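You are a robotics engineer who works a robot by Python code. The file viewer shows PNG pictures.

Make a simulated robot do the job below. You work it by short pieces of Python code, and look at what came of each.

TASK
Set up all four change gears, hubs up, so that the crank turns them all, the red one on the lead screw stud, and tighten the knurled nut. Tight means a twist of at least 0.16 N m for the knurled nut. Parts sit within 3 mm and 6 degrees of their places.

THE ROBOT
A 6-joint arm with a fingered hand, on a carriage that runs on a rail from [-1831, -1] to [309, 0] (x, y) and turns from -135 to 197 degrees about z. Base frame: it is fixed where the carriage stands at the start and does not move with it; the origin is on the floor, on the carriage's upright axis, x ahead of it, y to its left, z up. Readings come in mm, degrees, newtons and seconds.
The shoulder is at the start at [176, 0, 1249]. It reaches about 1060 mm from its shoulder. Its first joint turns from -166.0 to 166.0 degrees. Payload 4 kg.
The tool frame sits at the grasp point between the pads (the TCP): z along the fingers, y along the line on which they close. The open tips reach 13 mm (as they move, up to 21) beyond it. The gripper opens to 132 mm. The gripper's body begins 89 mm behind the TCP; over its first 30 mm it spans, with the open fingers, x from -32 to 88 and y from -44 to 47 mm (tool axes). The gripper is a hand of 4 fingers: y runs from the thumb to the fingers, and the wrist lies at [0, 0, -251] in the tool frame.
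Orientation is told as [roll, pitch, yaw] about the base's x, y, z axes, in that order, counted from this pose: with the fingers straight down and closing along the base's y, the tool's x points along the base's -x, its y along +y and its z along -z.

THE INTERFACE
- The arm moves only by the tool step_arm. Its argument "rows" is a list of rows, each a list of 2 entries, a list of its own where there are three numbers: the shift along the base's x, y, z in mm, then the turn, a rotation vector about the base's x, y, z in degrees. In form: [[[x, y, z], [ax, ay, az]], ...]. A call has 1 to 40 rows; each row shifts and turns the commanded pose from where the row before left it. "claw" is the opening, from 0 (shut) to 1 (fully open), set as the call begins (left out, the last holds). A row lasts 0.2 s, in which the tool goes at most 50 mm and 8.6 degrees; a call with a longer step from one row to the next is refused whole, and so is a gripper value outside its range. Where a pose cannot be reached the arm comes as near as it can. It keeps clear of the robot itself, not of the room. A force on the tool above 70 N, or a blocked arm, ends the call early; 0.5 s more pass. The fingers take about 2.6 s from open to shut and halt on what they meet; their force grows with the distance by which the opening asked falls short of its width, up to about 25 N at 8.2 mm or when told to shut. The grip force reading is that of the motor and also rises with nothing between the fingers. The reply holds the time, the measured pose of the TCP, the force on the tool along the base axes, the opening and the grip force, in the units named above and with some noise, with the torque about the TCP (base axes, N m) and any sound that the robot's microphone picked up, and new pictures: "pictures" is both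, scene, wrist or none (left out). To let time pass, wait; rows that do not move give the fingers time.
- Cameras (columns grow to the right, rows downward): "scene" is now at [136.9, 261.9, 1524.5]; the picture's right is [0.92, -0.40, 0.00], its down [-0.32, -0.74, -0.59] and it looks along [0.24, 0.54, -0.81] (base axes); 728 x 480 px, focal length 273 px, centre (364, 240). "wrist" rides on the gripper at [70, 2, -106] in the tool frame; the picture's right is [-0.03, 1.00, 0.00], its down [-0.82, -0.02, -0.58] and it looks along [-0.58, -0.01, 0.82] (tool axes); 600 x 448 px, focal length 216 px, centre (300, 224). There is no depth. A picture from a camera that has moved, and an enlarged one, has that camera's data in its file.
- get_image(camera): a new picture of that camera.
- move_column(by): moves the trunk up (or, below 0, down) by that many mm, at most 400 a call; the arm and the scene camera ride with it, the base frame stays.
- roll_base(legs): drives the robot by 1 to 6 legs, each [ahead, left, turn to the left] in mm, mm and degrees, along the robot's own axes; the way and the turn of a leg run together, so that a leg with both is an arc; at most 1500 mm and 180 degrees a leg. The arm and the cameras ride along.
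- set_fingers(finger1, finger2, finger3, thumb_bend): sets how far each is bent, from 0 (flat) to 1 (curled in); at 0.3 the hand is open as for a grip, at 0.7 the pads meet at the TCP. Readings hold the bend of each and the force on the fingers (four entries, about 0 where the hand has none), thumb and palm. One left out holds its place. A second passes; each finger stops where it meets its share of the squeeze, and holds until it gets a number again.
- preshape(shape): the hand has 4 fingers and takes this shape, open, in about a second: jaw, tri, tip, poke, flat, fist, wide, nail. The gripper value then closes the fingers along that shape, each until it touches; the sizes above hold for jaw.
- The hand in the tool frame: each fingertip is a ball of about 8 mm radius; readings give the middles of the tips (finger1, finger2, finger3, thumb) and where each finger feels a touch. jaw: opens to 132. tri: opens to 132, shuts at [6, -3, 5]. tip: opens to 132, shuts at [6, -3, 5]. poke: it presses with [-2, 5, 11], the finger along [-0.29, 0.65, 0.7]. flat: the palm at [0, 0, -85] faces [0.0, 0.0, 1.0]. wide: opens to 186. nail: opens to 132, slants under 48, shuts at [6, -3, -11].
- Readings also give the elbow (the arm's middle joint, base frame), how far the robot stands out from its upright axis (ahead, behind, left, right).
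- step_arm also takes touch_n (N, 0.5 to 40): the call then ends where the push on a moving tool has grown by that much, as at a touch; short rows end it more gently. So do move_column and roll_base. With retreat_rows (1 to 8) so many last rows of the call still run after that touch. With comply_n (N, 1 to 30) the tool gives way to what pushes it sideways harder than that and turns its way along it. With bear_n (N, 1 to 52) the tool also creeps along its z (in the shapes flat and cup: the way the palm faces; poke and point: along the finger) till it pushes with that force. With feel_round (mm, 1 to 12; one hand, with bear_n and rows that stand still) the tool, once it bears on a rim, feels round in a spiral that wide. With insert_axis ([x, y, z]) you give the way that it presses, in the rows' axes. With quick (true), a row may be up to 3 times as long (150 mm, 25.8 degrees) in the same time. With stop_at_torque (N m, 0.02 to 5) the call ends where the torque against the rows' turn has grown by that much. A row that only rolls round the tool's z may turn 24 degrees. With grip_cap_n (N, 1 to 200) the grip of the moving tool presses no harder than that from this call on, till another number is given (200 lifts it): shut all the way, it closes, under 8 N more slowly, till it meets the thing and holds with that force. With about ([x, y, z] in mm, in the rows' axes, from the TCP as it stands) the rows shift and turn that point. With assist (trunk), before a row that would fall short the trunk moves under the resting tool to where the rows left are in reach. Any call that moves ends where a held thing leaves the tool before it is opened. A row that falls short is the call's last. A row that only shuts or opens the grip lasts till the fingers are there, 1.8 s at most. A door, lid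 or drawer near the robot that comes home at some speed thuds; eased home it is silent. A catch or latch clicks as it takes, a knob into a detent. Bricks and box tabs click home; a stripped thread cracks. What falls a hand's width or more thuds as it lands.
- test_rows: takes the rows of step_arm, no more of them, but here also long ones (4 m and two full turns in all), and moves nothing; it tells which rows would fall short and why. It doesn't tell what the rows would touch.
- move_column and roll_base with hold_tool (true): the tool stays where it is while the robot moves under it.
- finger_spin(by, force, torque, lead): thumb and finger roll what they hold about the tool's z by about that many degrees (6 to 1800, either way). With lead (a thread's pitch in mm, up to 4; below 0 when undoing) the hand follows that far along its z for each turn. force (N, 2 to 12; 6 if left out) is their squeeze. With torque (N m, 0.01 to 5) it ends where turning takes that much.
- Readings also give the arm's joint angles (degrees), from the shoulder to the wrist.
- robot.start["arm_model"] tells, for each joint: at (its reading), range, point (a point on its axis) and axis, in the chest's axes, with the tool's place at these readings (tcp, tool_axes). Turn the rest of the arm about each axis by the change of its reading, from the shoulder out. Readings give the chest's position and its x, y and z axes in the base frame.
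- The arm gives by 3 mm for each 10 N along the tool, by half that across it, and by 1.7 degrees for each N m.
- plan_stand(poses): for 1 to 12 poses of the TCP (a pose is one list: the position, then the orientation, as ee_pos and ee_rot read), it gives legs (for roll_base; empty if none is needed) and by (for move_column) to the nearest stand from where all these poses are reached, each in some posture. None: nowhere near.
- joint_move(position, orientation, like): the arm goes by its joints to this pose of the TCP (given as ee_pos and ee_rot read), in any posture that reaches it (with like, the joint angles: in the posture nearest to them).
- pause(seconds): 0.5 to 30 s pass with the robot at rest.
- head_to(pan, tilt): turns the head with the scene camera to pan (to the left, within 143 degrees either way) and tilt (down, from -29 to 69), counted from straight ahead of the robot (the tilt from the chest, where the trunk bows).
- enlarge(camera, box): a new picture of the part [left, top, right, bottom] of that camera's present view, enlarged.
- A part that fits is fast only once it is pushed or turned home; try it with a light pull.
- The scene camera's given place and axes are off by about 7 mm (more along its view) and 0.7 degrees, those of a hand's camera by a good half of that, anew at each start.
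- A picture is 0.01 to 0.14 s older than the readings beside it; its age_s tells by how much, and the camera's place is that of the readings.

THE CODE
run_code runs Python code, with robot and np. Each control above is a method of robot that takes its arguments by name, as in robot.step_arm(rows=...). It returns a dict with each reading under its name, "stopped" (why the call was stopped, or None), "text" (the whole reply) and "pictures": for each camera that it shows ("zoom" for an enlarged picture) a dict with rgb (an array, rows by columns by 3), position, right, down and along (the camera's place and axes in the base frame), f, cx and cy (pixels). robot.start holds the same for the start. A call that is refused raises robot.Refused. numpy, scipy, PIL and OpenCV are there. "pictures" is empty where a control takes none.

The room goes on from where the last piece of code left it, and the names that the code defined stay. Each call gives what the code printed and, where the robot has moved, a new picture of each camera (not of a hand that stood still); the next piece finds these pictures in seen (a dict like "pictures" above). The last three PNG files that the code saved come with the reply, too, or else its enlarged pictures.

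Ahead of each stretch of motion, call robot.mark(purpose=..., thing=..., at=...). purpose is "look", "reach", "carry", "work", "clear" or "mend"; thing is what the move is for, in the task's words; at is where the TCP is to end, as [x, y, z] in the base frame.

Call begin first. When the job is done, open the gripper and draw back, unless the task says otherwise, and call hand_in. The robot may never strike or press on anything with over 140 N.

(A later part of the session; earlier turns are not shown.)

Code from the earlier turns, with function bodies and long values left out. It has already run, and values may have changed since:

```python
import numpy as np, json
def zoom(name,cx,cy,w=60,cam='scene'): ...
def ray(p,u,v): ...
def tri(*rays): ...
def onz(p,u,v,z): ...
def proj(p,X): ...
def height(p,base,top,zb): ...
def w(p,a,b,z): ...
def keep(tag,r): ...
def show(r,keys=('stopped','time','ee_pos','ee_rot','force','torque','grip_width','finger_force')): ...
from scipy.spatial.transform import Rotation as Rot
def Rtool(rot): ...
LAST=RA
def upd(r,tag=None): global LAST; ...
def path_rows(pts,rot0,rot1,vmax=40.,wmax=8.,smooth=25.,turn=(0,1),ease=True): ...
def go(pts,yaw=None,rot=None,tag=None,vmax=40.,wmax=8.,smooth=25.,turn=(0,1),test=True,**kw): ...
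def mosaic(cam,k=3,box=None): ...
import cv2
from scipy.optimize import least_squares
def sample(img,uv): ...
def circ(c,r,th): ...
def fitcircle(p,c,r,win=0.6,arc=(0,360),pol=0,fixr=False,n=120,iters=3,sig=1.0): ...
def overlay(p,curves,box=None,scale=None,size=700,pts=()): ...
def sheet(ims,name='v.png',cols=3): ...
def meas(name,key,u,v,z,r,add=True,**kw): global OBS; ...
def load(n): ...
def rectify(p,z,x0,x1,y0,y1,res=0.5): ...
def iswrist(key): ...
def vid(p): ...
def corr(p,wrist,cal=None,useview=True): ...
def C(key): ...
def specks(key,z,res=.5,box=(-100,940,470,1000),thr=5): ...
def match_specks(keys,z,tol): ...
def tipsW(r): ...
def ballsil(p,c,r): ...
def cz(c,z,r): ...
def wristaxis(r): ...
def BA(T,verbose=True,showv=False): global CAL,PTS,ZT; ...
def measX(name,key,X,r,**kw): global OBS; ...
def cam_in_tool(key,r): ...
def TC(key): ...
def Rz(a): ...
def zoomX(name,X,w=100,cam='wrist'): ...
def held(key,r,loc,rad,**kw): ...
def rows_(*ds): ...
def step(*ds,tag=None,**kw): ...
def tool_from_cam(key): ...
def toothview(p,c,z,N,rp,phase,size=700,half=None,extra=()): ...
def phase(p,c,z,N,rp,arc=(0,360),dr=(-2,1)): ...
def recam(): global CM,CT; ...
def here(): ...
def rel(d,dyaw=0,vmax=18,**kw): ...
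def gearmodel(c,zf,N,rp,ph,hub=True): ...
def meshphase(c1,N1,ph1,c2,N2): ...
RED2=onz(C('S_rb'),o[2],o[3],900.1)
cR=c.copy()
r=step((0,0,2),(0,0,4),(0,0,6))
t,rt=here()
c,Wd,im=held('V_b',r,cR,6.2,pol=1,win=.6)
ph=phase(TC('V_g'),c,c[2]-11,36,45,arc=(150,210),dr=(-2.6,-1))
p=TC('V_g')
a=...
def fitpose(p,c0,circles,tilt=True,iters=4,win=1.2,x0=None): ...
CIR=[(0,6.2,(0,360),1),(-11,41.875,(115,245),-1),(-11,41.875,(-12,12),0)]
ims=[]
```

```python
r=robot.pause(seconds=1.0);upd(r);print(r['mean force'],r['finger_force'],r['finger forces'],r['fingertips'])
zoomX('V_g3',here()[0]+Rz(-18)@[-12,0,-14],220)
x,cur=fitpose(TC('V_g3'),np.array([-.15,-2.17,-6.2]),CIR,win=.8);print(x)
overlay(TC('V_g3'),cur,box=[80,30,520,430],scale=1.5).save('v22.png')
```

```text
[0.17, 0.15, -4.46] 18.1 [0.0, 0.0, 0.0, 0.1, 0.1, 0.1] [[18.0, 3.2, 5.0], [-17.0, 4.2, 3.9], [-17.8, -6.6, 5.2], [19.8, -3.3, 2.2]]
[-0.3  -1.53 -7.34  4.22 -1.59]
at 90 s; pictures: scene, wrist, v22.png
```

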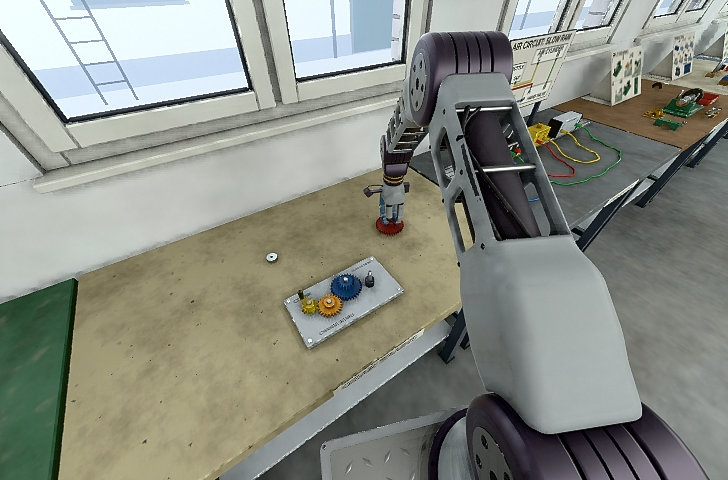

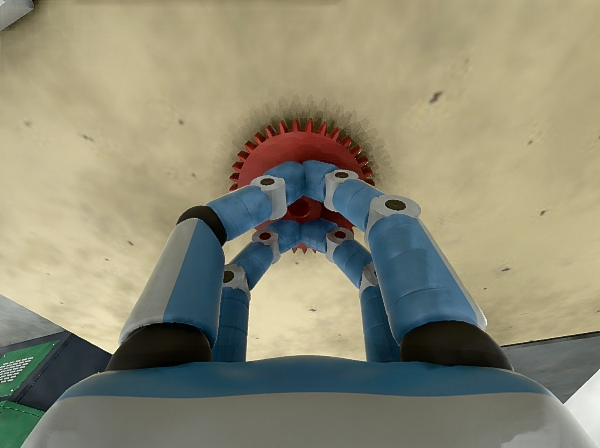

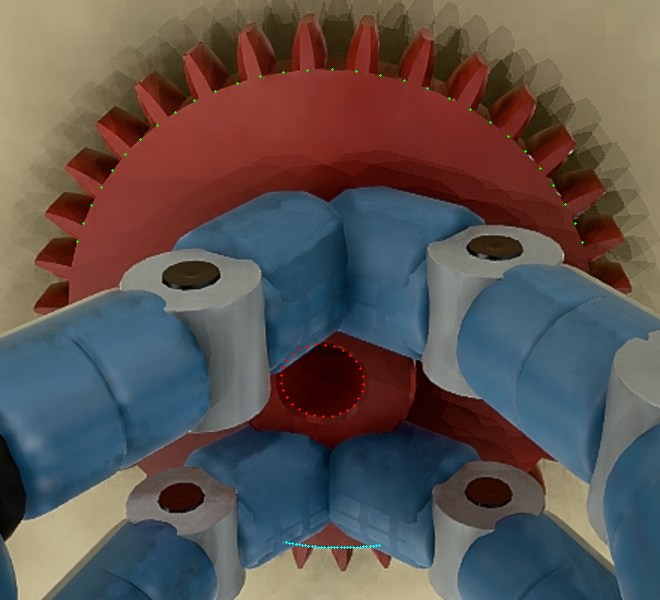

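```python
robot.mark(purpose='mend',thing='red gear',at=[628,801,905])
r=step((0,0,-4.5),(0,0,-3.5),(0,0,-2),(0,0,-1),(0,0,-1),touch_n=8);print(r['finger forces'],r['fingertips'],here())
zoomX('W_g',here()[0]+Rz(-18)@[-12,0,-14],220)
x,cur=fitpose(TC('W_g'),np.array([-.3,-1.5,-6.2]),CIR,win=1.2);print(x)
overlay(TC('W_g'),cur,box=[80,30,520,430],scale=1.5).save('v23.png')
CIRO=[(0,6.2,(0,360),0),(-11,26.875,(170,190),0)]
```

```text
{'stopped': None, 'time': 91.4, 'ee_pos': [628.6, 801.5, 905.2], 'ee_rot': [0.2, 0.3, -18.2], 'force': [0.0, -1.0, -1.3], 'torque': [0.02, 0.05, 0.02], 'grip_width': 0.0, 'finger_force': 18.1}
[0.1, 0.0, 0.0, 0.1, 0.1, 0.1] [[18.0, 3.2, 5.0], [-17.0, 4.2, 3.9], [-17.8, -6.6, 5.2], [19.8, -3.3, 2.2]] (array([628.2 , 801.5 , 906.69]), array([  0.18,   0.2 , -18.23]))
[-0.26 -1.47 -6.97  0.11  0.37]
at 91 s; pictures: scene, wrist, v23.png
```

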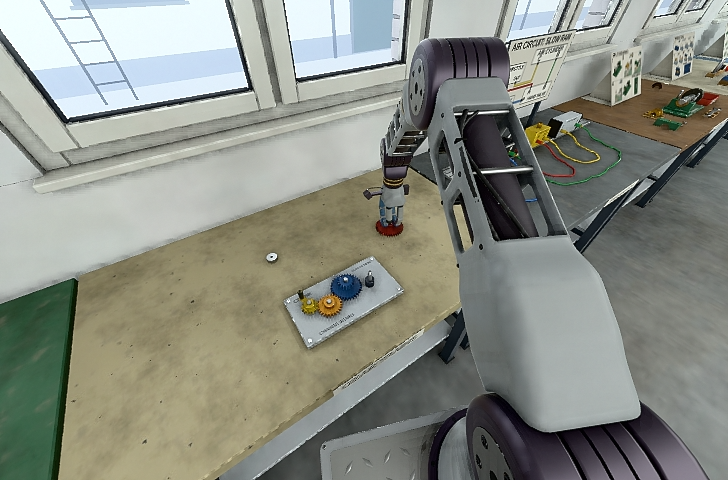

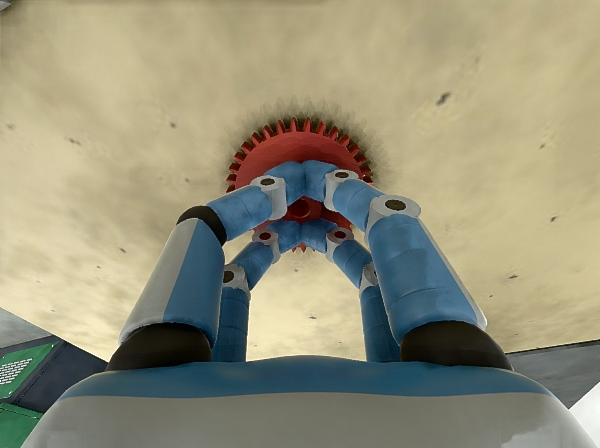

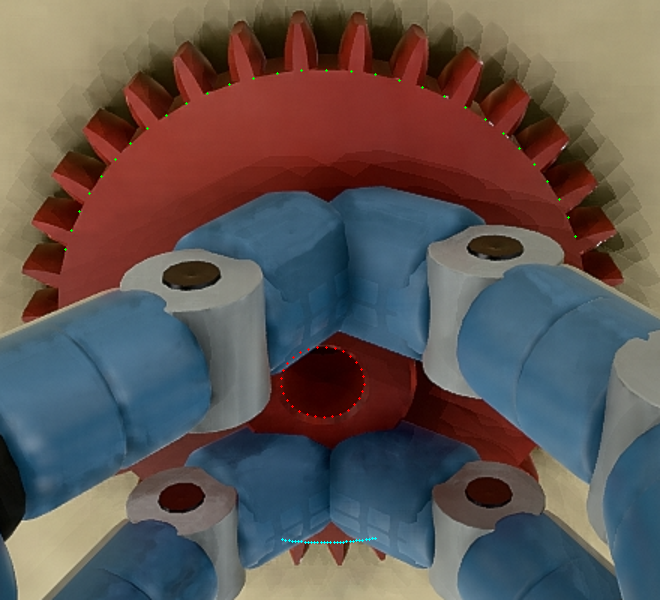

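```python
r=step((0,0,.2),(0,0,.3),(0,0,1),(0,0,2),(0,0,1.5),(0,0,0),claw=0.79);print(r['fingertips'],r['finger forces'],here())
RX=r
zoomX('X_b',RED2,100);zoomX('X_g',RED2+[-8,3,-10],260);zoomX('X_s',RED2+[0,0,0],70,'scene')
p=C('X_g');x,cur=fitpose(p,np.array([627.3,800.2,900.1]),[(0,6.2,(0,360),1),(-11,41.875,(100,220),-1),(-11,41.875,(-60,30),0)],tilt=False,win=1.5);print(x)
RED3=x[:3].copy();pr=phase(p,RED3,RED3[2]-11,36,45,arc=(130,190),dr=(-2.6,-1));print(pr)
t,rt=here();tw=t+np.array(r['fingertips'])@Rtool(rt).T
a=overlay(p,gearmodel(RED3,RED3[2]-11,36,45,pr)+[ballsil(p,c,8) for c in tw],box=[0,0,600,448],scale=1.5)
p=C('X_s');b=overlay(p,[cz(RED3,889,41.9)]+[ballsil(p,c,8) for c in tw],box=[0,0,728,480],scale=1.4)
sheet([a,b],'v24.png')
```

```text
{'stopped': None, 'time': 93.8, 'ee_pos': [628.9, 801.8, 910.4], 'ee_rot': [0.2, 0.2, -18.2], 'force': [0.4, 0.6, 1.0], 'torque': [0.02, 0.01, -0.02], 'grip_width': 106.0, 'finger_force': 0.0}
[[18.1, 60.5, 5.4], [-17.7, 61.3, 4.8], [-17.7, -60.2, 5.1], [19.3, -60.0, 5.1]] [0.1, 0.0, 0.1, 0.0, 0.1, 0.0] (array([627.4 , 800.92, 909.91]), array([  0.13,   0.19, -18.22]))
[626.52 799.12 898.34   0.     0.  ]
4.657256717787464
at 94 s; pictures: scene, wrist
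```

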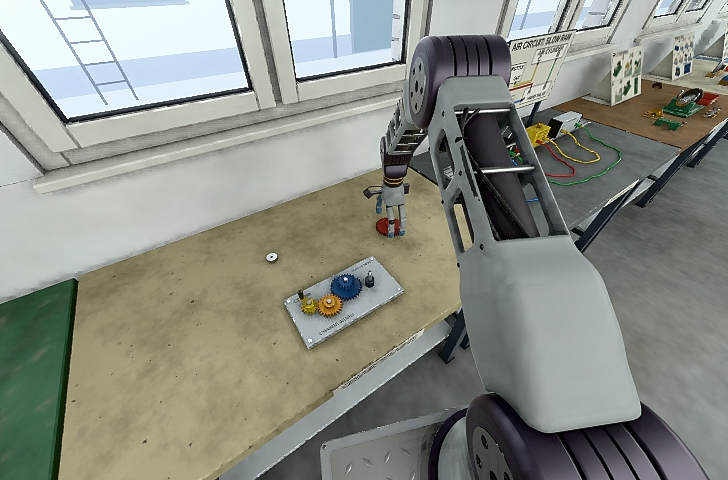

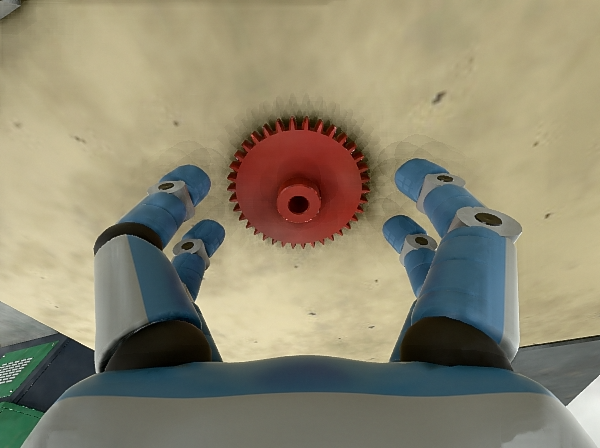

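View /workdir/runs/start0/v24.png

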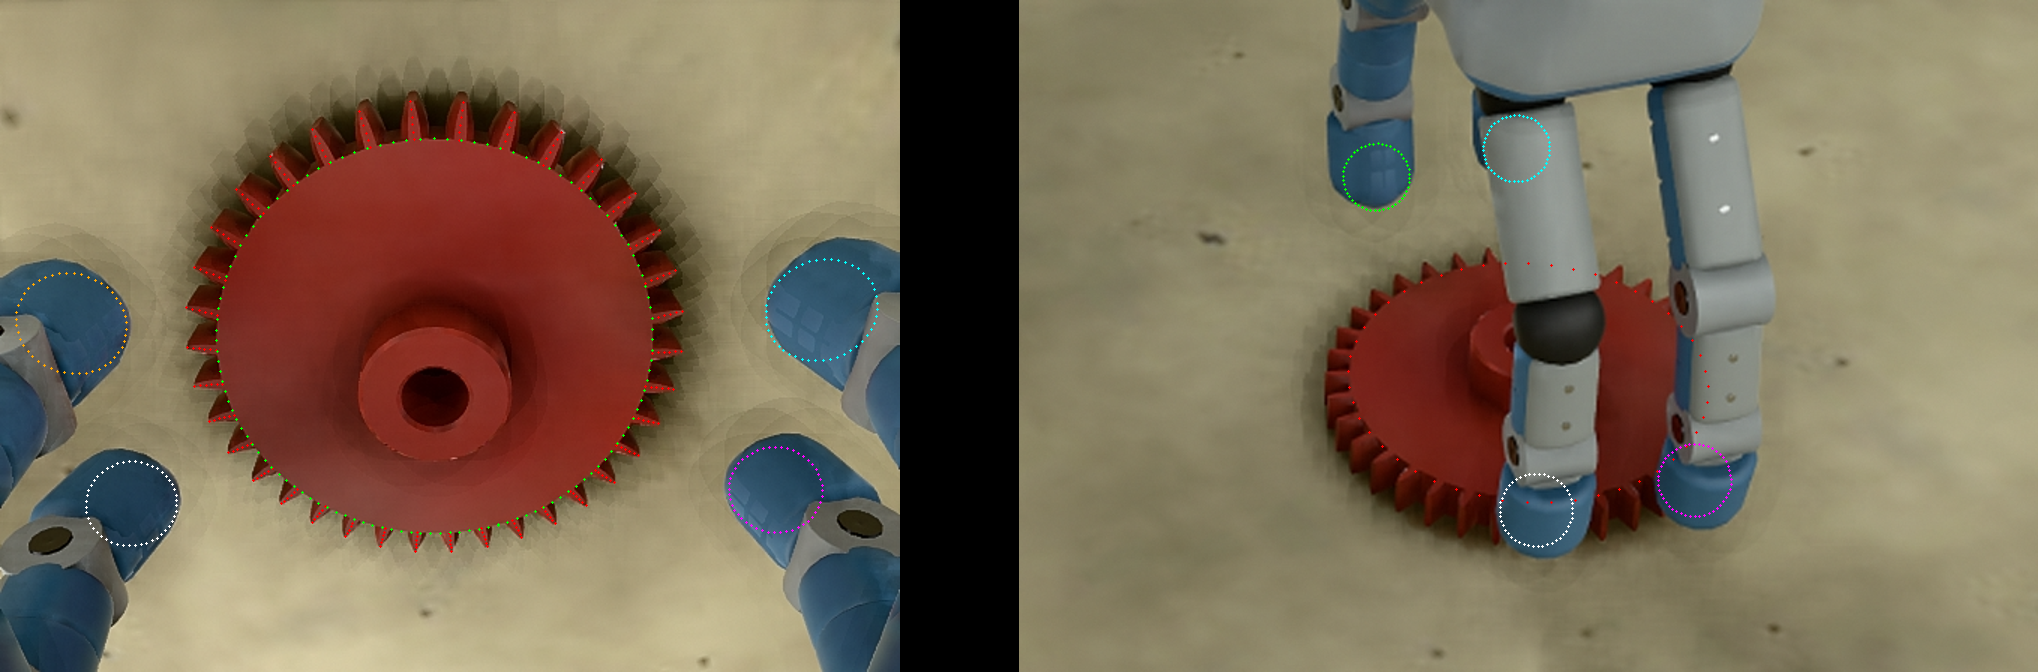

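```python
r=step((-.3,-.8,-3,-1.1),(-.2,-.6,-4,-1.0),(0,0,-3),(0,0,-2),*[(0,0,-1.2)]*7,claw=0.75,touch_n=3);print(r['fingertips'],r['finger forces'],r.get('touch'),here())
r=step((0,0,0),(0,0,0),(0,0,0),bear_n=9);print(r['text']);print(here())
zoomX('Y_g',RED2+[-8,3,-10],260)
x,cur=fitpose(TC('Y_g'),np.array([-1,-.5,5.5]),[(0,6.2,(0,360),1),(-11,41.875,(120,240),-1),(-11,41.875,(-40,40),0)],tilt=False,win=1.8);print(x)
overlay(TC('Y_g'),cur,box=[0,0,600,448],scale=1.5).save('v25.png')
```

```text
{'stopped': "stopped in row 10: the force on the tool changed by as much as was asked; the commanded pose now lies on the row's line, as far along as the tool got", 'time': 96.4, 'ee_pos': [627.6, 800.3, 893.1], 'ee_rot': [0.0, 0.1, -20.0], 'force': [-0.4, 0.1, -0.3], 'torque': [0.0, 0.0, 0.01], 'grip_width': 98.2, 'finger_force': 0.1}
[[18.0, 56.4, 5.3], [-17.7, 57.1, 4.8], [-18.0, -58.4, 5.2], [18.0, -56.7, 5.7]] [0.0, 0.0, 0.3, 0.1, 0.0, 0.0] None (array([626.96, 801.56, 893.08]), array([  0.07,   0.13, -20.09]))
{'stopped': None, 'time': 97.1, 'ee_pos': [627.7, 800.7, 892.7], 'ee_rot': [0.3, -0.1, -20.1], 'force': [-0.7, 0.6, 10.4], 'torque': [-0.2, -0.09, -0.03], 'grip_width': 97.8, 'finger_force': 0.0}
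time: 97.1
ee_pos: [627.7, 800.7, 892.7]
ee_rot: [0.3, -0.1, -20.1]
force: [-0.7, 0.6, 10.4]
mean force: [-0.46, 0.08, 6.7]
torque: [-0.2, -0.09, -0.03]
grip_width: 97.8
finger_force: 0.0
shape: tri
bend: [0.4, 0.4, 0.4, 0.4]
finger forces: [0.7, 2.8, 6.6, 0.0, 0.1, 0.1]
fingertips: [[18.0, 56.4, 5.3], [-17.7, 57.1, 4.8], [-18.0, -58.4, 5.2], [18.0, -56.7, 5.7]]
touch: [[20.0, 61.6, 13.8], [-18.1, 61.1, 14.4], [-18.1, -62.7, 12.4], -]
joint angles: [5.2, 60.1, 0.0, 76.3, -0.1, 43.4, -6.3]
elbow: [498.7, 544.4, 1387.2]
joints allow a turn about the tool's z of: [180.0, -160.0]
trunk travel left (down, up): [-527.0, 101.0]
robot x, y, heading: [252.8, -3.9, 69.0]
stands out: [957.0, 959.0, 2203.0, 315.0]
chest position: [326.7, 194.4, 1212.0]
chest axes: [[0.3611, 0.9325, 0.0003], [-0.9325, 0.3611, 0.0], [-0.0001, -0.0003, 1.0]]
head pan, tilt: [-11.9, 44.9]
(array([627.52, 801.4 , 892.34]), array([  0.21,  -0.17, -20.01]))
[ 0.62 -1.27  5.99 -0.    0.34]
at 97 s; pictures: scene, wrist, v25.png
```

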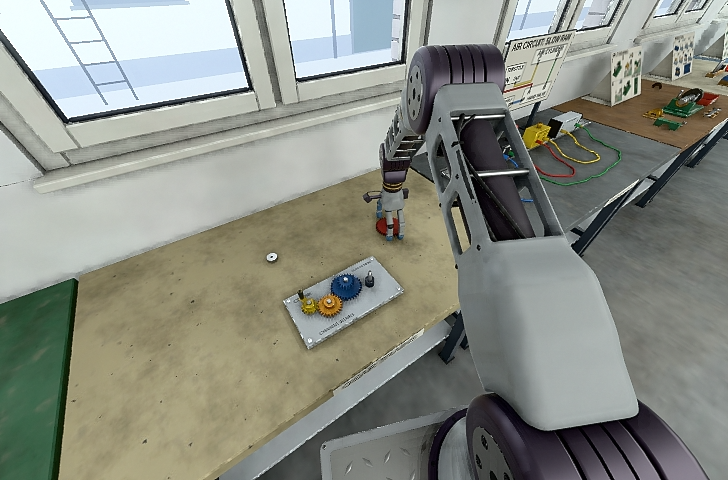

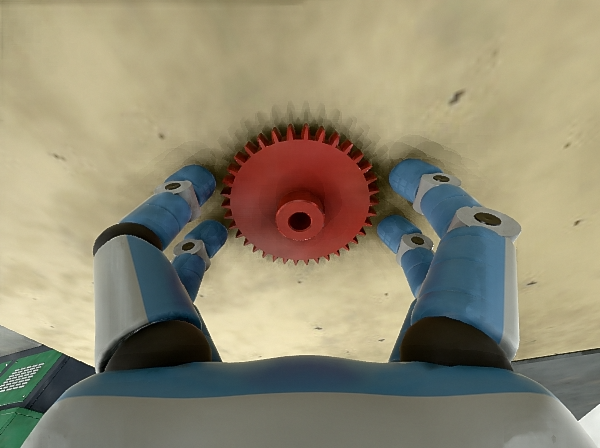

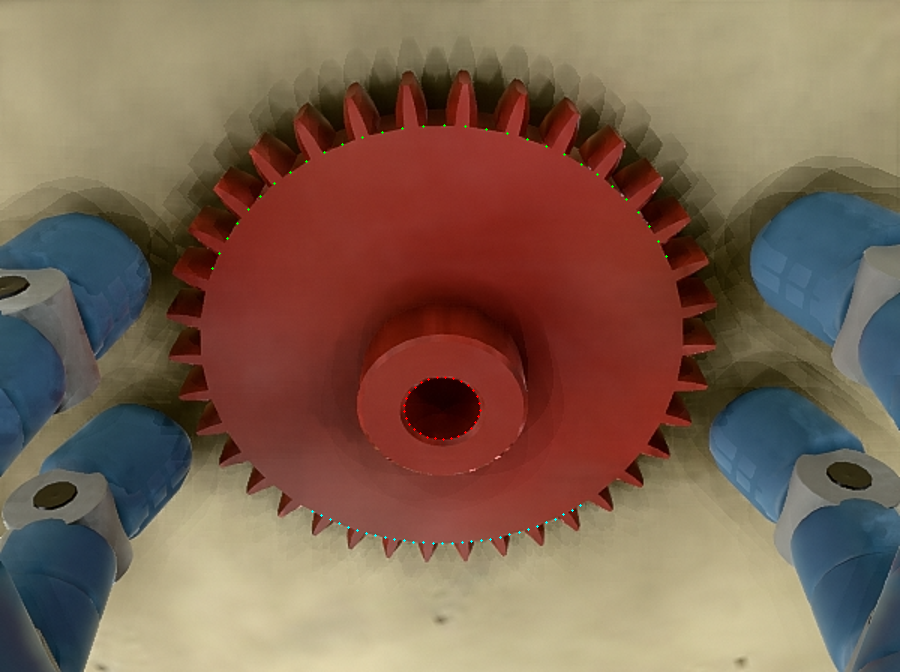

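```python
r=step(*[(0,0,0)]*6,claw=0.0,grip_cap_n=22,bear_n=6);print(r['text']);print(here())
RC=[(0,6.2,(0,360),1),(-11,41.875,(125,235),-1),(-11,41.875,(-40,40),0)]
zoomX('Y1_g',RED2+[-8,3,-10],260)
x,cur=fitpose(TC('Y1_g'),np.array([.6,-1.2,6.0]),RC,win=1.5);print(x)
overlay(TC('Y1_g'),cur,box=[0,0,600,448],scale=1.5).save('v26.png')
```

```text
{'stopped': None, 'time': 99.0, 'ee_pos': [627.9, 800.4, 893.6], 'ee_rot': [0.2, 0.1, -20.1], 'force': [1.6, -0.3, 6.8], 'torque': [-0.05, -0.06, -0.08], 'grip_width': 80.3, 'finger_force': 21.9}
time: 99.0
ee_pos: [627.9, 800.4, 893.6]
ee_rot: [0.2, 0.1, -20.1]
force: [1.6, -0.3, 6.8]
mean force: [0.0, -0.28, 6.97]
torque: [-0.05, -0.06, -0.08]
grip_width: 80.3
finger_force: 21.9
shape: tri
bend: [0.47, 0.47, 0.45, 0.45]
finger forces: [18.9, 19.9, 20.2, 0.1, 18.7, 0.1]
fingertips: [[17.8, 47.4, 5.3], [-17.8, 46.3, 4.6], [-18.1, -50.4, 5.4], [17.7, -50.0, 5.2]]
touch: [[19.0, 42.0, 5.7], [-17.7, 42.0, 6.0], [-18.3, -45.7, 7.3], [19.1, -44.8, 4.7]]
joint angles: [5.2, 60.0, 0.0, 76.3, 0.0, 43.5, -6.3]
elbow: [503.6, 544.7, 1390.4]
joints allow a turn about the tool's z of: [180.0, -160.0]
trunk travel left (down, up): [-527.0, 101.0]
robot x, y, heading: [252.8, -3.9, 69.0]
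stands out: [954.0, 959.0, 2203.0, 315.0]
chest position: [326.8, 194.5, 1211.9]
chest axes: [[0.3612, 0.9325, 0.0002], [-0.9325, 0.3612, 0.0], [-0.0001, -0.0002, 1.0]]
head pan, tilt: [-11.9, 44.9]
(array([627.86, 800.73, 894.53]), array([  0.27,   0.08, -20.13]))
[-0.   -1.44  5.14 -0.19  0.33]
at 99 s; pictures: scene, wrist, v26.png
```

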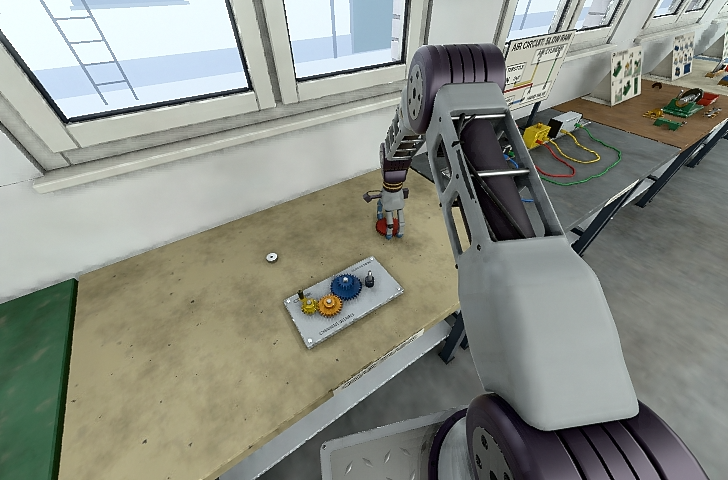

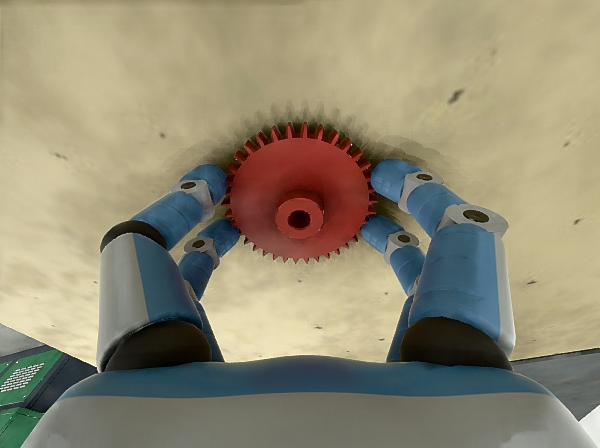

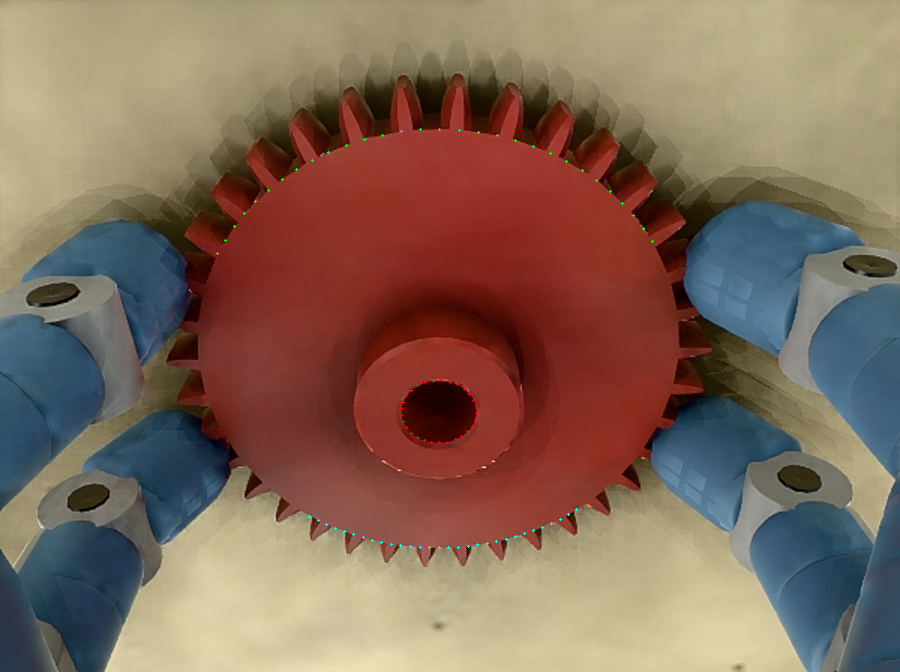

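```python
robot.mark(purpose='carry',thing='red gear',at=[PTS['L'][0],PTS['L'][1],932])
r=step((0,0,2.5),(0,0,3),(0,0,4),(0,0,4));print(r['finger forces'],r['fingertips'],r.get('touch'))
t,rt=here();print(t,rt)
zoomX('Y2_g',t+Rz(-20)@[-8,0,-5],260)
x,cur=fitpose(TC('Y2_g'),np.array([0,-1.4,5.0]),RC,win=1.2);print(x)
overlay(TC('Y2_g'),cur,box=[0,0,600,448],scale=1.5).save('v27.png')
```

```text
{'stopped': 'stopped in row 4: the held thing left the tool; the commanded pose is now the measured one', 'time': 100.5, 'ee_pos': [627.2, 801.1, 906.1], 'ee_rot': [0.3, 0.1, -20.0], 'force': [-0.6, 1.1, 6.4], 'torque': [0.0, -0.06, 0.02], 'grip_width': 17.6, 'finger_force': 22.0}
[0.0, 0.0, 0.0, 0.0, 0.1, 0.0] [[18.3, 1.1, -1.8], [-18.1, 3.6, -1.5], [-17.7, -7.3, -0.7], [18.2, -8.7, 1.5]] None
[626.28 801.98 907.73] [  0.19   0.08 -19.96]
[-2.63 -0.99  7.54  0.11 -1.83]
at 101 s; pictures: scene, wrist, v27.png
```

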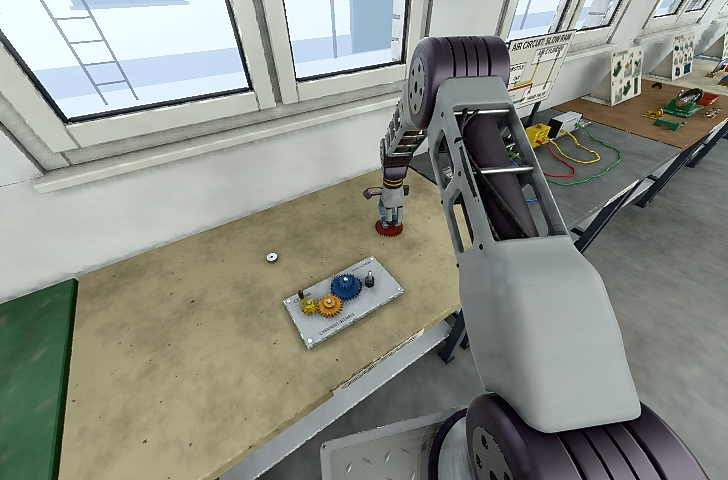

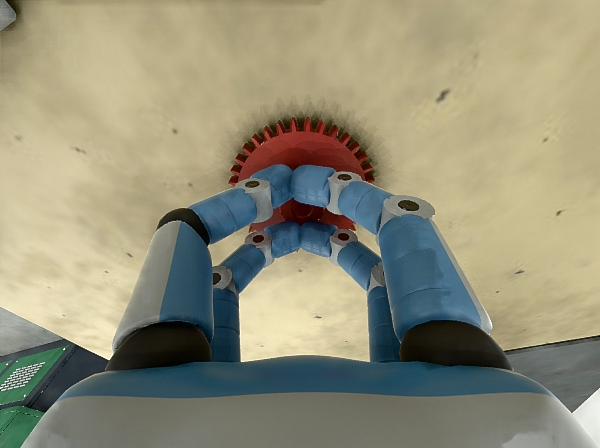

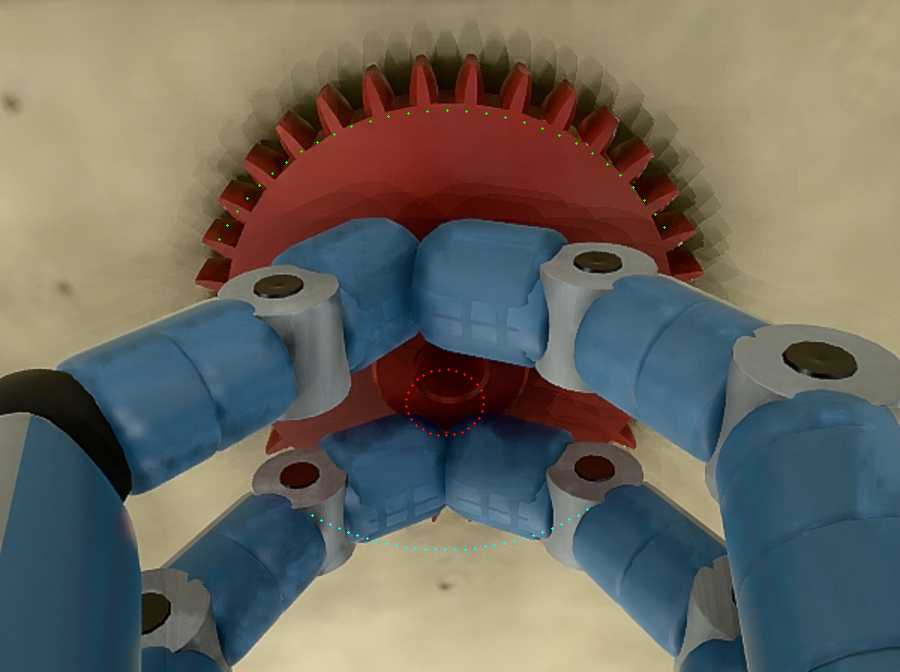

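```python
print(LAST['text'])
CO=[(0,6.2,(-100,100),1),(-11,26.875,(172,188),0),(1,13.2,(55,105),0)]
ims=[]
for k,c0 in (('H1_o',[-.64,-.89,-4.4]),('H2_f',[-.75,-1,-4.4]),('I_g',[-.8,-1.5,-4.4])):
    p=TC(k);x,cur=fitpose(p,np.array(c0),CO,win=.5,tilt=False);print(k,x)
    ims.append(overlay(p,cur+gearmodel(np.array(c0),-15.4,24,30,0)[1:],box=[100,0,520,400],scale=1.5))
sheet(ims,'v28.png')
zoomX('Z_s',RED2+[0,0,10],60,'scene')
```

```text
time: 100.5
ee_pos: [627.2, 801.1, 906.1]
ee_rot: [0.3, 0.1, -20.0]
force: [-0.6, 1.1, 6.4]
torque: [0.0, -0.06, 0.02]
grip_width: 17.6
finger_force: 22.0
shape: tri
bend: [0.75, 0.73, 0.72, 0.65]
finger forces: [0.0, 0.0, 0.0, 0.0, 0.1, 0.0]
fingertips: [[18.3, 1.1, -1.8], [-18.1, 3.6, -1.5], [-17.7, -7.3, -0.7], [18.2, -8.7, 1.5]]
joint angles: [5.2, 58.7, 0.0, 76.9, 0.1, 44.1, -6.5]
elbow: [497.2, 538.0, 1397.7]
joints allow a turn about the tool's z of: [180.0, -160.0]
trunk travel left (down, up): [-527.0, 101.0]
robot x, y, heading: [252.8, -3.9, 69.0]
stands out: [935.0, 959.0, 2203.0, 315.0]
chest position: [326.7, 194.5, 1212.0]
chest axes: [[0.3611, 0.9325, 0.0002], [-0.9325, 0.3611, 0.0], [-0.0001, -0.0002, 1.0]]
head pan, tilt: [-11.9, 44.9]
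stopped in row 4: the held thing left the tool; the commanded pose is now the measured one
H1_o [-0.15 -0.89 -5.04 -0.    0.  ]
H2_f [-0.4  -0.97 -5.04 -0.    0.  ]
I_g [-0.02 -1.49 -5.31 -0.    0.  ]
at 101 s; pictures: v28.png
```

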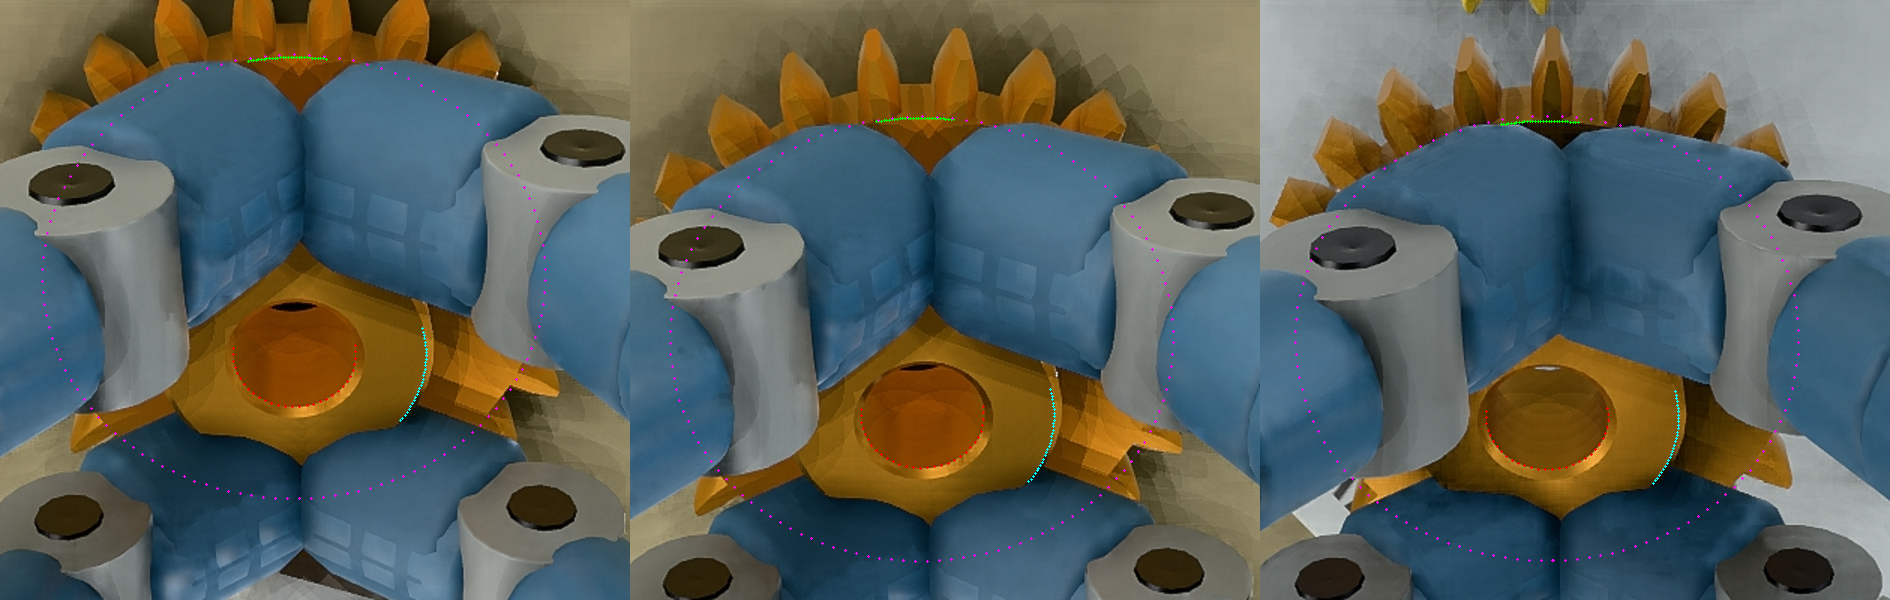

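```python
robot.mark(purpose='mend',thing='red gear',at=[644,794,905])
r=step((0,0,4),(0,0,3),(1,-.4,1),(5,-1.8,0),(7,-2.5,0),(4.5,-1.6,-2),claw=0.31);print(r['fingertips'],r['finger forces'])
t,rt=here();print(t,rt)
zoomX('a_g',RED2+[-5,3,-10],260);zoomX('a_b',RED2,100)
RC=[(0,6.2,(0,360),1),(-11,41.875,(140,220),-1),(-11,41.875,(-12,12),0)]
g0=Rz(-rt[2])@(np.array([626.5,799.5,900.1])-t)
x,cur=fitpose(TC('a_g'),g0,RC,win=2,tilt=False,iters=6);print(g0,x)
overlay(TC('a_g'),cur,box=[0,0,600,448],scale=1.5).save('v29.png')
```

```text
{'stopped': None, 'time': 102.2, 'ee_pos': [644.8, 793.5, 910.4], 'ee_rot': [0.2, 0.2, -20.0], 'force': [0.3, -0.3, 0.1], 'torque': [0.0, 0.04, 0.01], 'grip_width': 40.1, 'finger_force': 0.0}
[[18.3, 28.2, 4.8], [-18.4, 28.4, 4.9], [-18.2, -28.0, 4.2], [18.0, -27.6, 5.0]] [0.0, 0.1, 0.0, 0.1, 0.0, 0.1]
[643.51 793.85 909.02] [  0.11   0.09 -19.96]
[-17.92  -0.49  -8.92] [-19.13   2.02 -10.44  -0.     0.  ]
at 102 s; pictures: scene, wrist, v29.png
```

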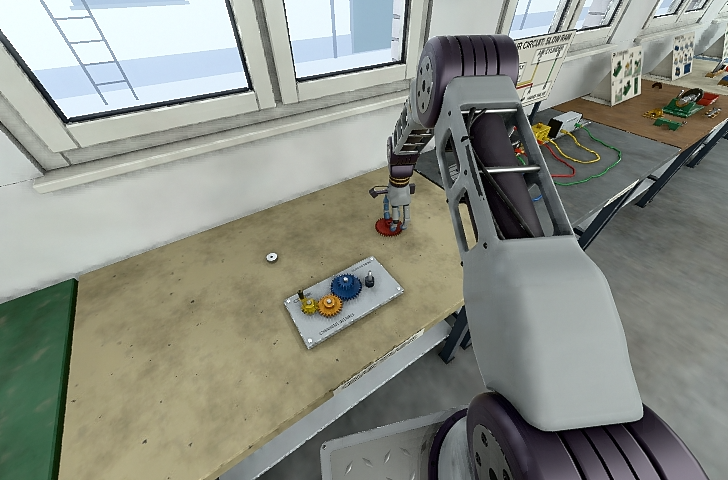

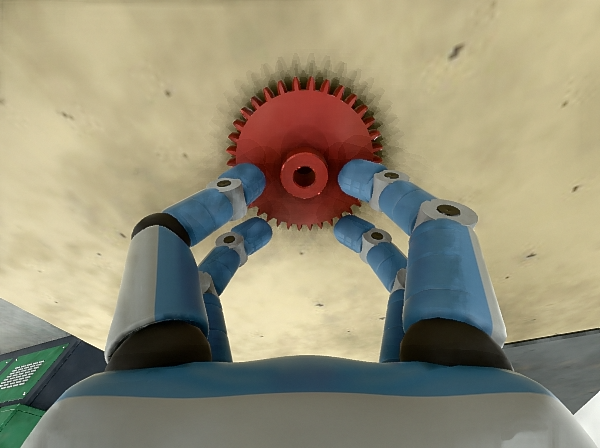

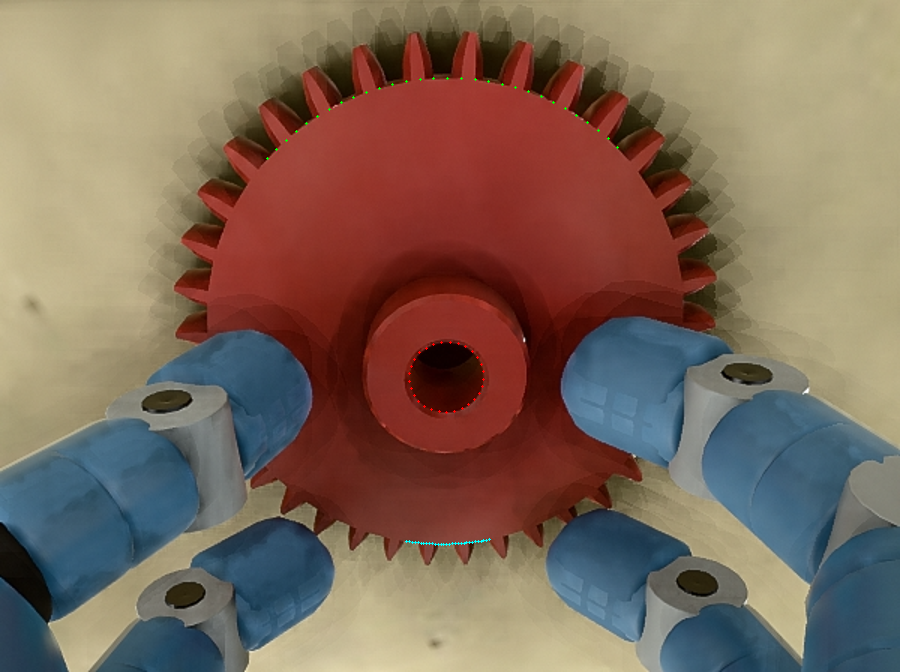

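```python
r=step((0,.9,-1.2),(.1,.8,-1.2),*[(0,0,-1.0)]*6,claw=0.25,touch_n=3);print(r['fingertips'],r['finger forces'],r.get('touch'))
t,rt=here();print(t,rt)
zoomX('a1_g',RED2+[-5,3,-10],260)
x,cur=fitpose(TC('a1_g'),np.array([-18.8,.3,-5.5]),RC,win=2,tilt=False,iters=6);print(x)
overlay(TC('a1_g'),cur,box=[0,0,600,448],scale=1.5).save('v30.png')
```

```text
{'stopped': "stopped in row 8: the force on the tool changed by as much as was asked; the commanded pose now lies on the row's line, as far along as the tool got", 'time': 104.3, 'ee_pos': [645.3, 795.0, 905.0], 'ee_rot': [0.2, 0.1, -20.0], 'force': [1.0, -0.1, 0.2], 'torque': [-0.01, 0.02, 0.01], 'grip_width': 33.1, 'finger_force': 0.0}
[[17.7, 23.7, 5.6], [-17.4, 24.1, 4.8], [-18.4, -24.4, 4.7], [18.6, -24.6, 5.6]] [0.0, 0.3, 0.1, 0.1, 0.0, 0.1] None
[644.14 796.42 905.13] [  0.2    0.   -20.15]
[-18.92  -0.44  -5.47  -0.     0.  ]
at 104 s; pictures: scene, wrist, v30.png
```

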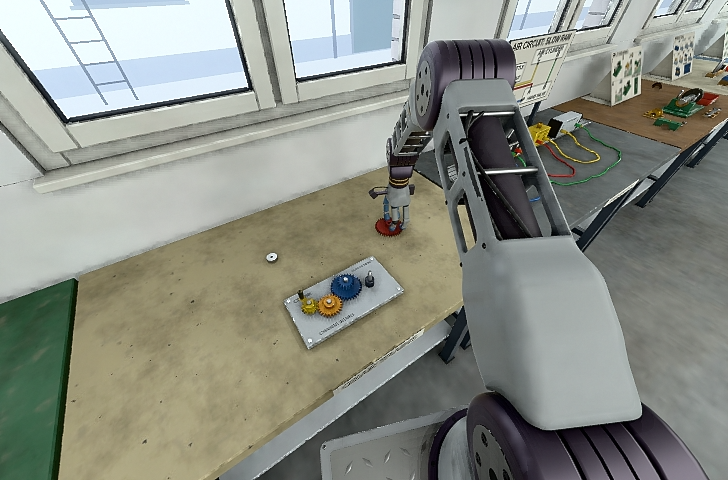

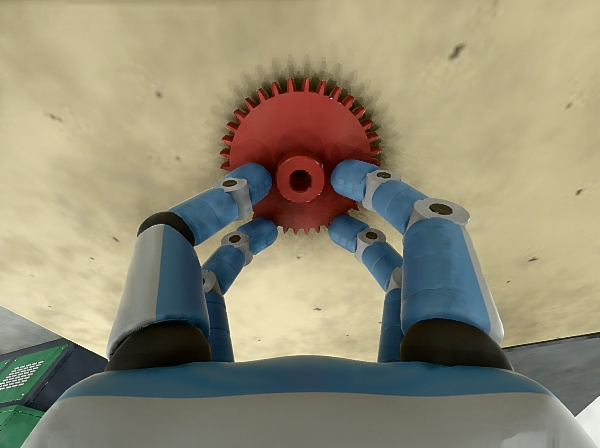

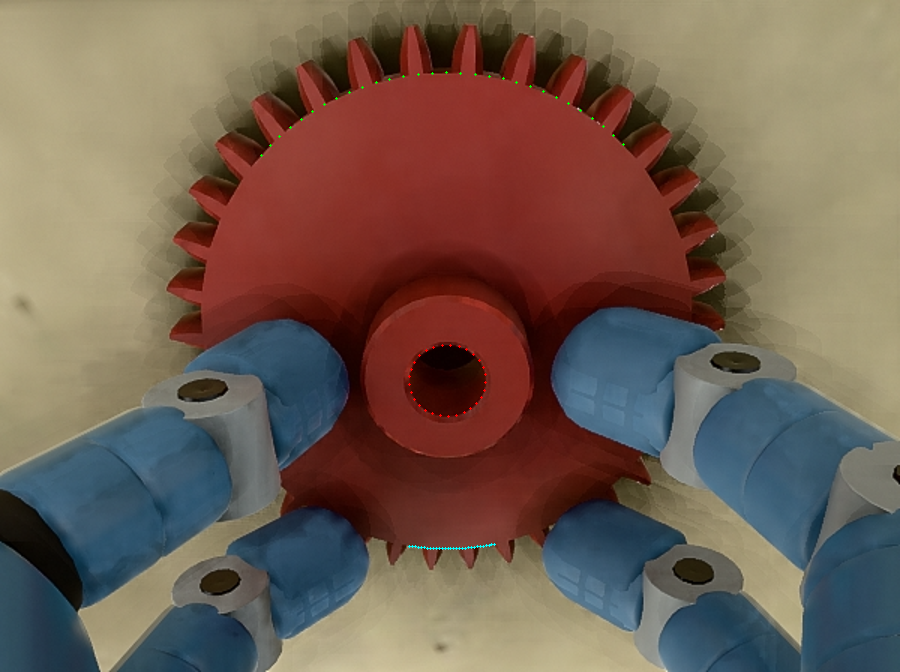

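```python
r=step((0,0,-.9),*[(0,0,0)]*8,claw=0.0,grip_cap_n=15);print(r['text'])
t,rt=here();print(t,rt)
RC=[(0,6.2,(0,360),1),(-11,41.875,(115,245),-1)]
zoomX('a2_g',RED2+[-5,3,-10],260)
x,cur=fitpose(TC('a2_g'),np.array([-18.9,-.2,-5.]),RC,win=1.2,iters=6);print(x)
overlay(TC('a2_g'),cur,box=[0,0,600,448],scale=1.5).save('v31.png')
```

```text
{'stopped': None, 'time': 106.6, 'ee_pos': [644.2, 795.8, 903.8], 'ee_rot': [0.3, 0.3, -20.1], 'force': [0.2, 1.6, 0.4], 'torque': [0.01, 0.0, -0.07], 'grip_width': 17.9, 'finger_force': 15.1}
time: 106.6
ee_pos: [644.2, 795.8, 903.8]
ee_rot: [0.3, 0.3, -20.1]
force: [0.2, 1.6, 0.4]
mean force: [1.24, 0.8, 1.42]
torque: [0.01, 0.0, -0.07]
grip_width: 17.9
finger_force: 15.1
shape: tri
bend: [0.64, 0.72, 0.72, 0.63]
finger forces: [15.3, 0.1, 0.1, 0.0, 13.7, 0.0]
fingertips: [[17.8, 18.4, 4.5], [-18.4, 5.5, 1.8], [-17.7, -5.5, 2.0], [17.7, -19.8, 5.2]]
touch: [[18.7, 12.7, 4.4], -, -, [17.9, -13.3, 4.4]]
joint angles: [6.7, 59.4, 0.0, 75.9, 0.3, 44.6, -8.0]
elbow: [507.0, 533.9, 1397.2]
joints allow a turn about the tool's z of: [180.0, -160.0]
trunk travel left (down, up): [-527.0, 101.0]
robot x, y, heading: [252.8, -3.9, 69.0]
stands out: [941.0, 959.0, 2203.0, 315.0]
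chest position: [326.8, 194.7, 1211.9]
chest axes: [[0.3611, 0.9325, 0.0], [-0.9325, 0.3611, 0.0], [0.0, 0.0, 1.0]]
head pan, tilt: [-11.9, 44.9]
[643.86 795.68 903.98] [  0.24   0.12 -20.15]
[-17.91  -0.46  -4.88  -0.04   0.06]
at 107 s; pictures: scene, wrist, v31.png
```

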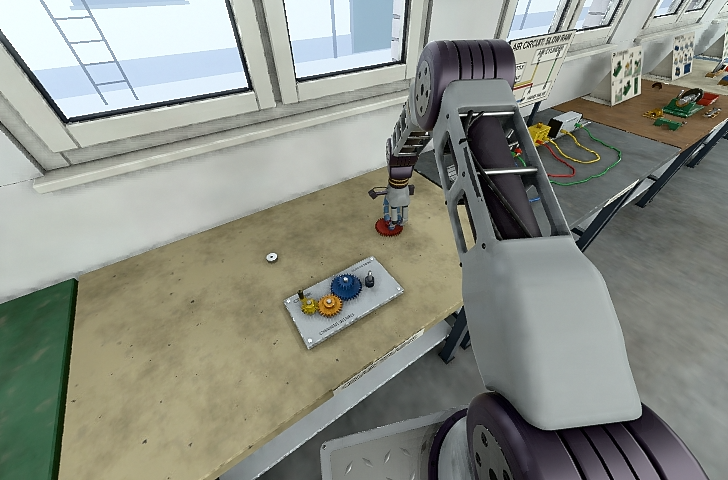

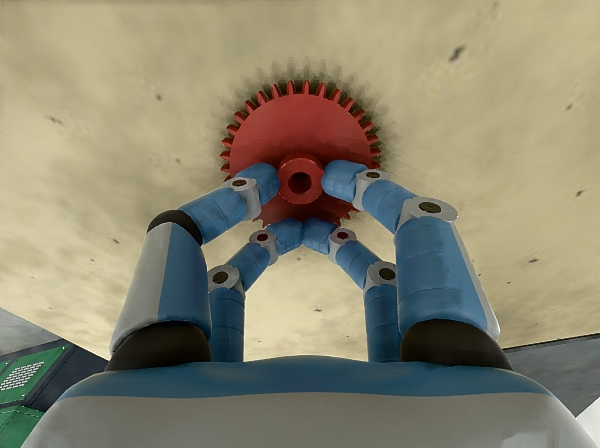

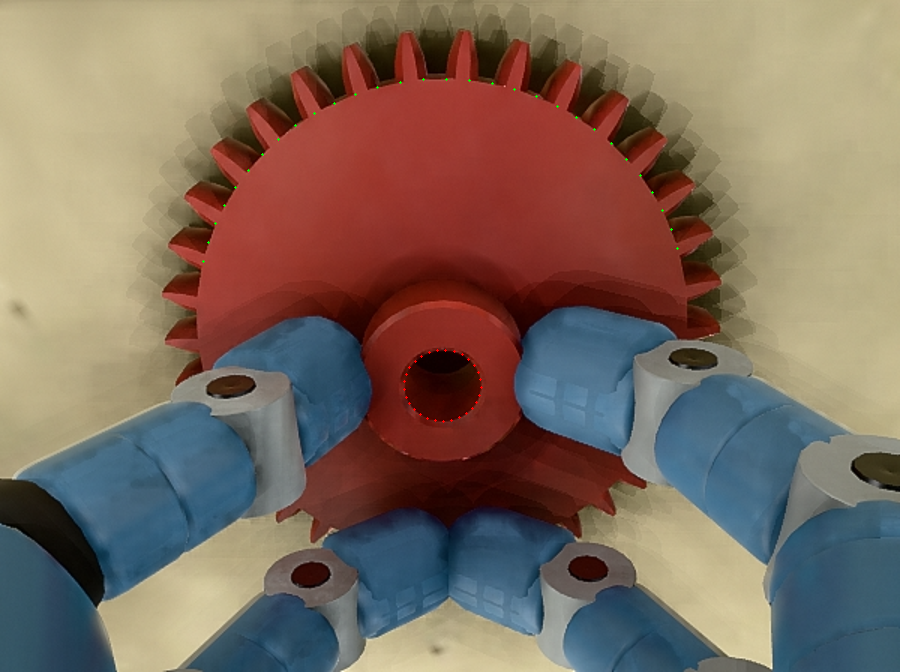

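```python
robot.mark(purpose='carry',thing='red gear',at=[PTS['L'][0]+17,PTS['L'][1]-6,942])
r=step((0,0,1.5),(0,0,2),(0,0,2.5),(0,0,2));print(r['finger forces'],r['fingertips'],r.get('touch'))
t,rt=here();print(t,rt)
zoomX('a3_g',t+Rz(-20)@[-23,0,-14],260)
x,cur=fitpose(TC('a3_g'),np.array([-17.9,-.46,-5.]),RC,win=1.2,iters=6);print(x)
overlay(TC('a3_g'),cur,box=[0,0,600,448],scale=1.5).save('v32.png')
```

```text
{'stopped': None, 'time': 107.7, 'ee_pos': [643.9, 795.0, 910.0], 'ee_rot': [0.2, 0.0, -20.0], 'force': [0.0, 0.8, -3.5], 'torque': [-0.04, -0.04, -0.01], 'grip_width': 17.5, 'finger_force': 15.2}
[13.6, 0.0, 0.1, 0.0, 13.4, 0.0] [[17.8, 18.4, 4.5], [-18.4, 5.5, 1.8], [-17.7, -5.5, 2.0], [17.7, -19.8, 5.2]] [[18.4, 13.4, 4.7], None, None, [18.2, -14.5, 5.3]]
[643.57 795.64 909.14] [  0.13   0.08 -19.9 ]
[-17.94  -0.61  -5.76  -0.43   0.82]
at 108 s; pictures: scene, wrist, v32.png
```

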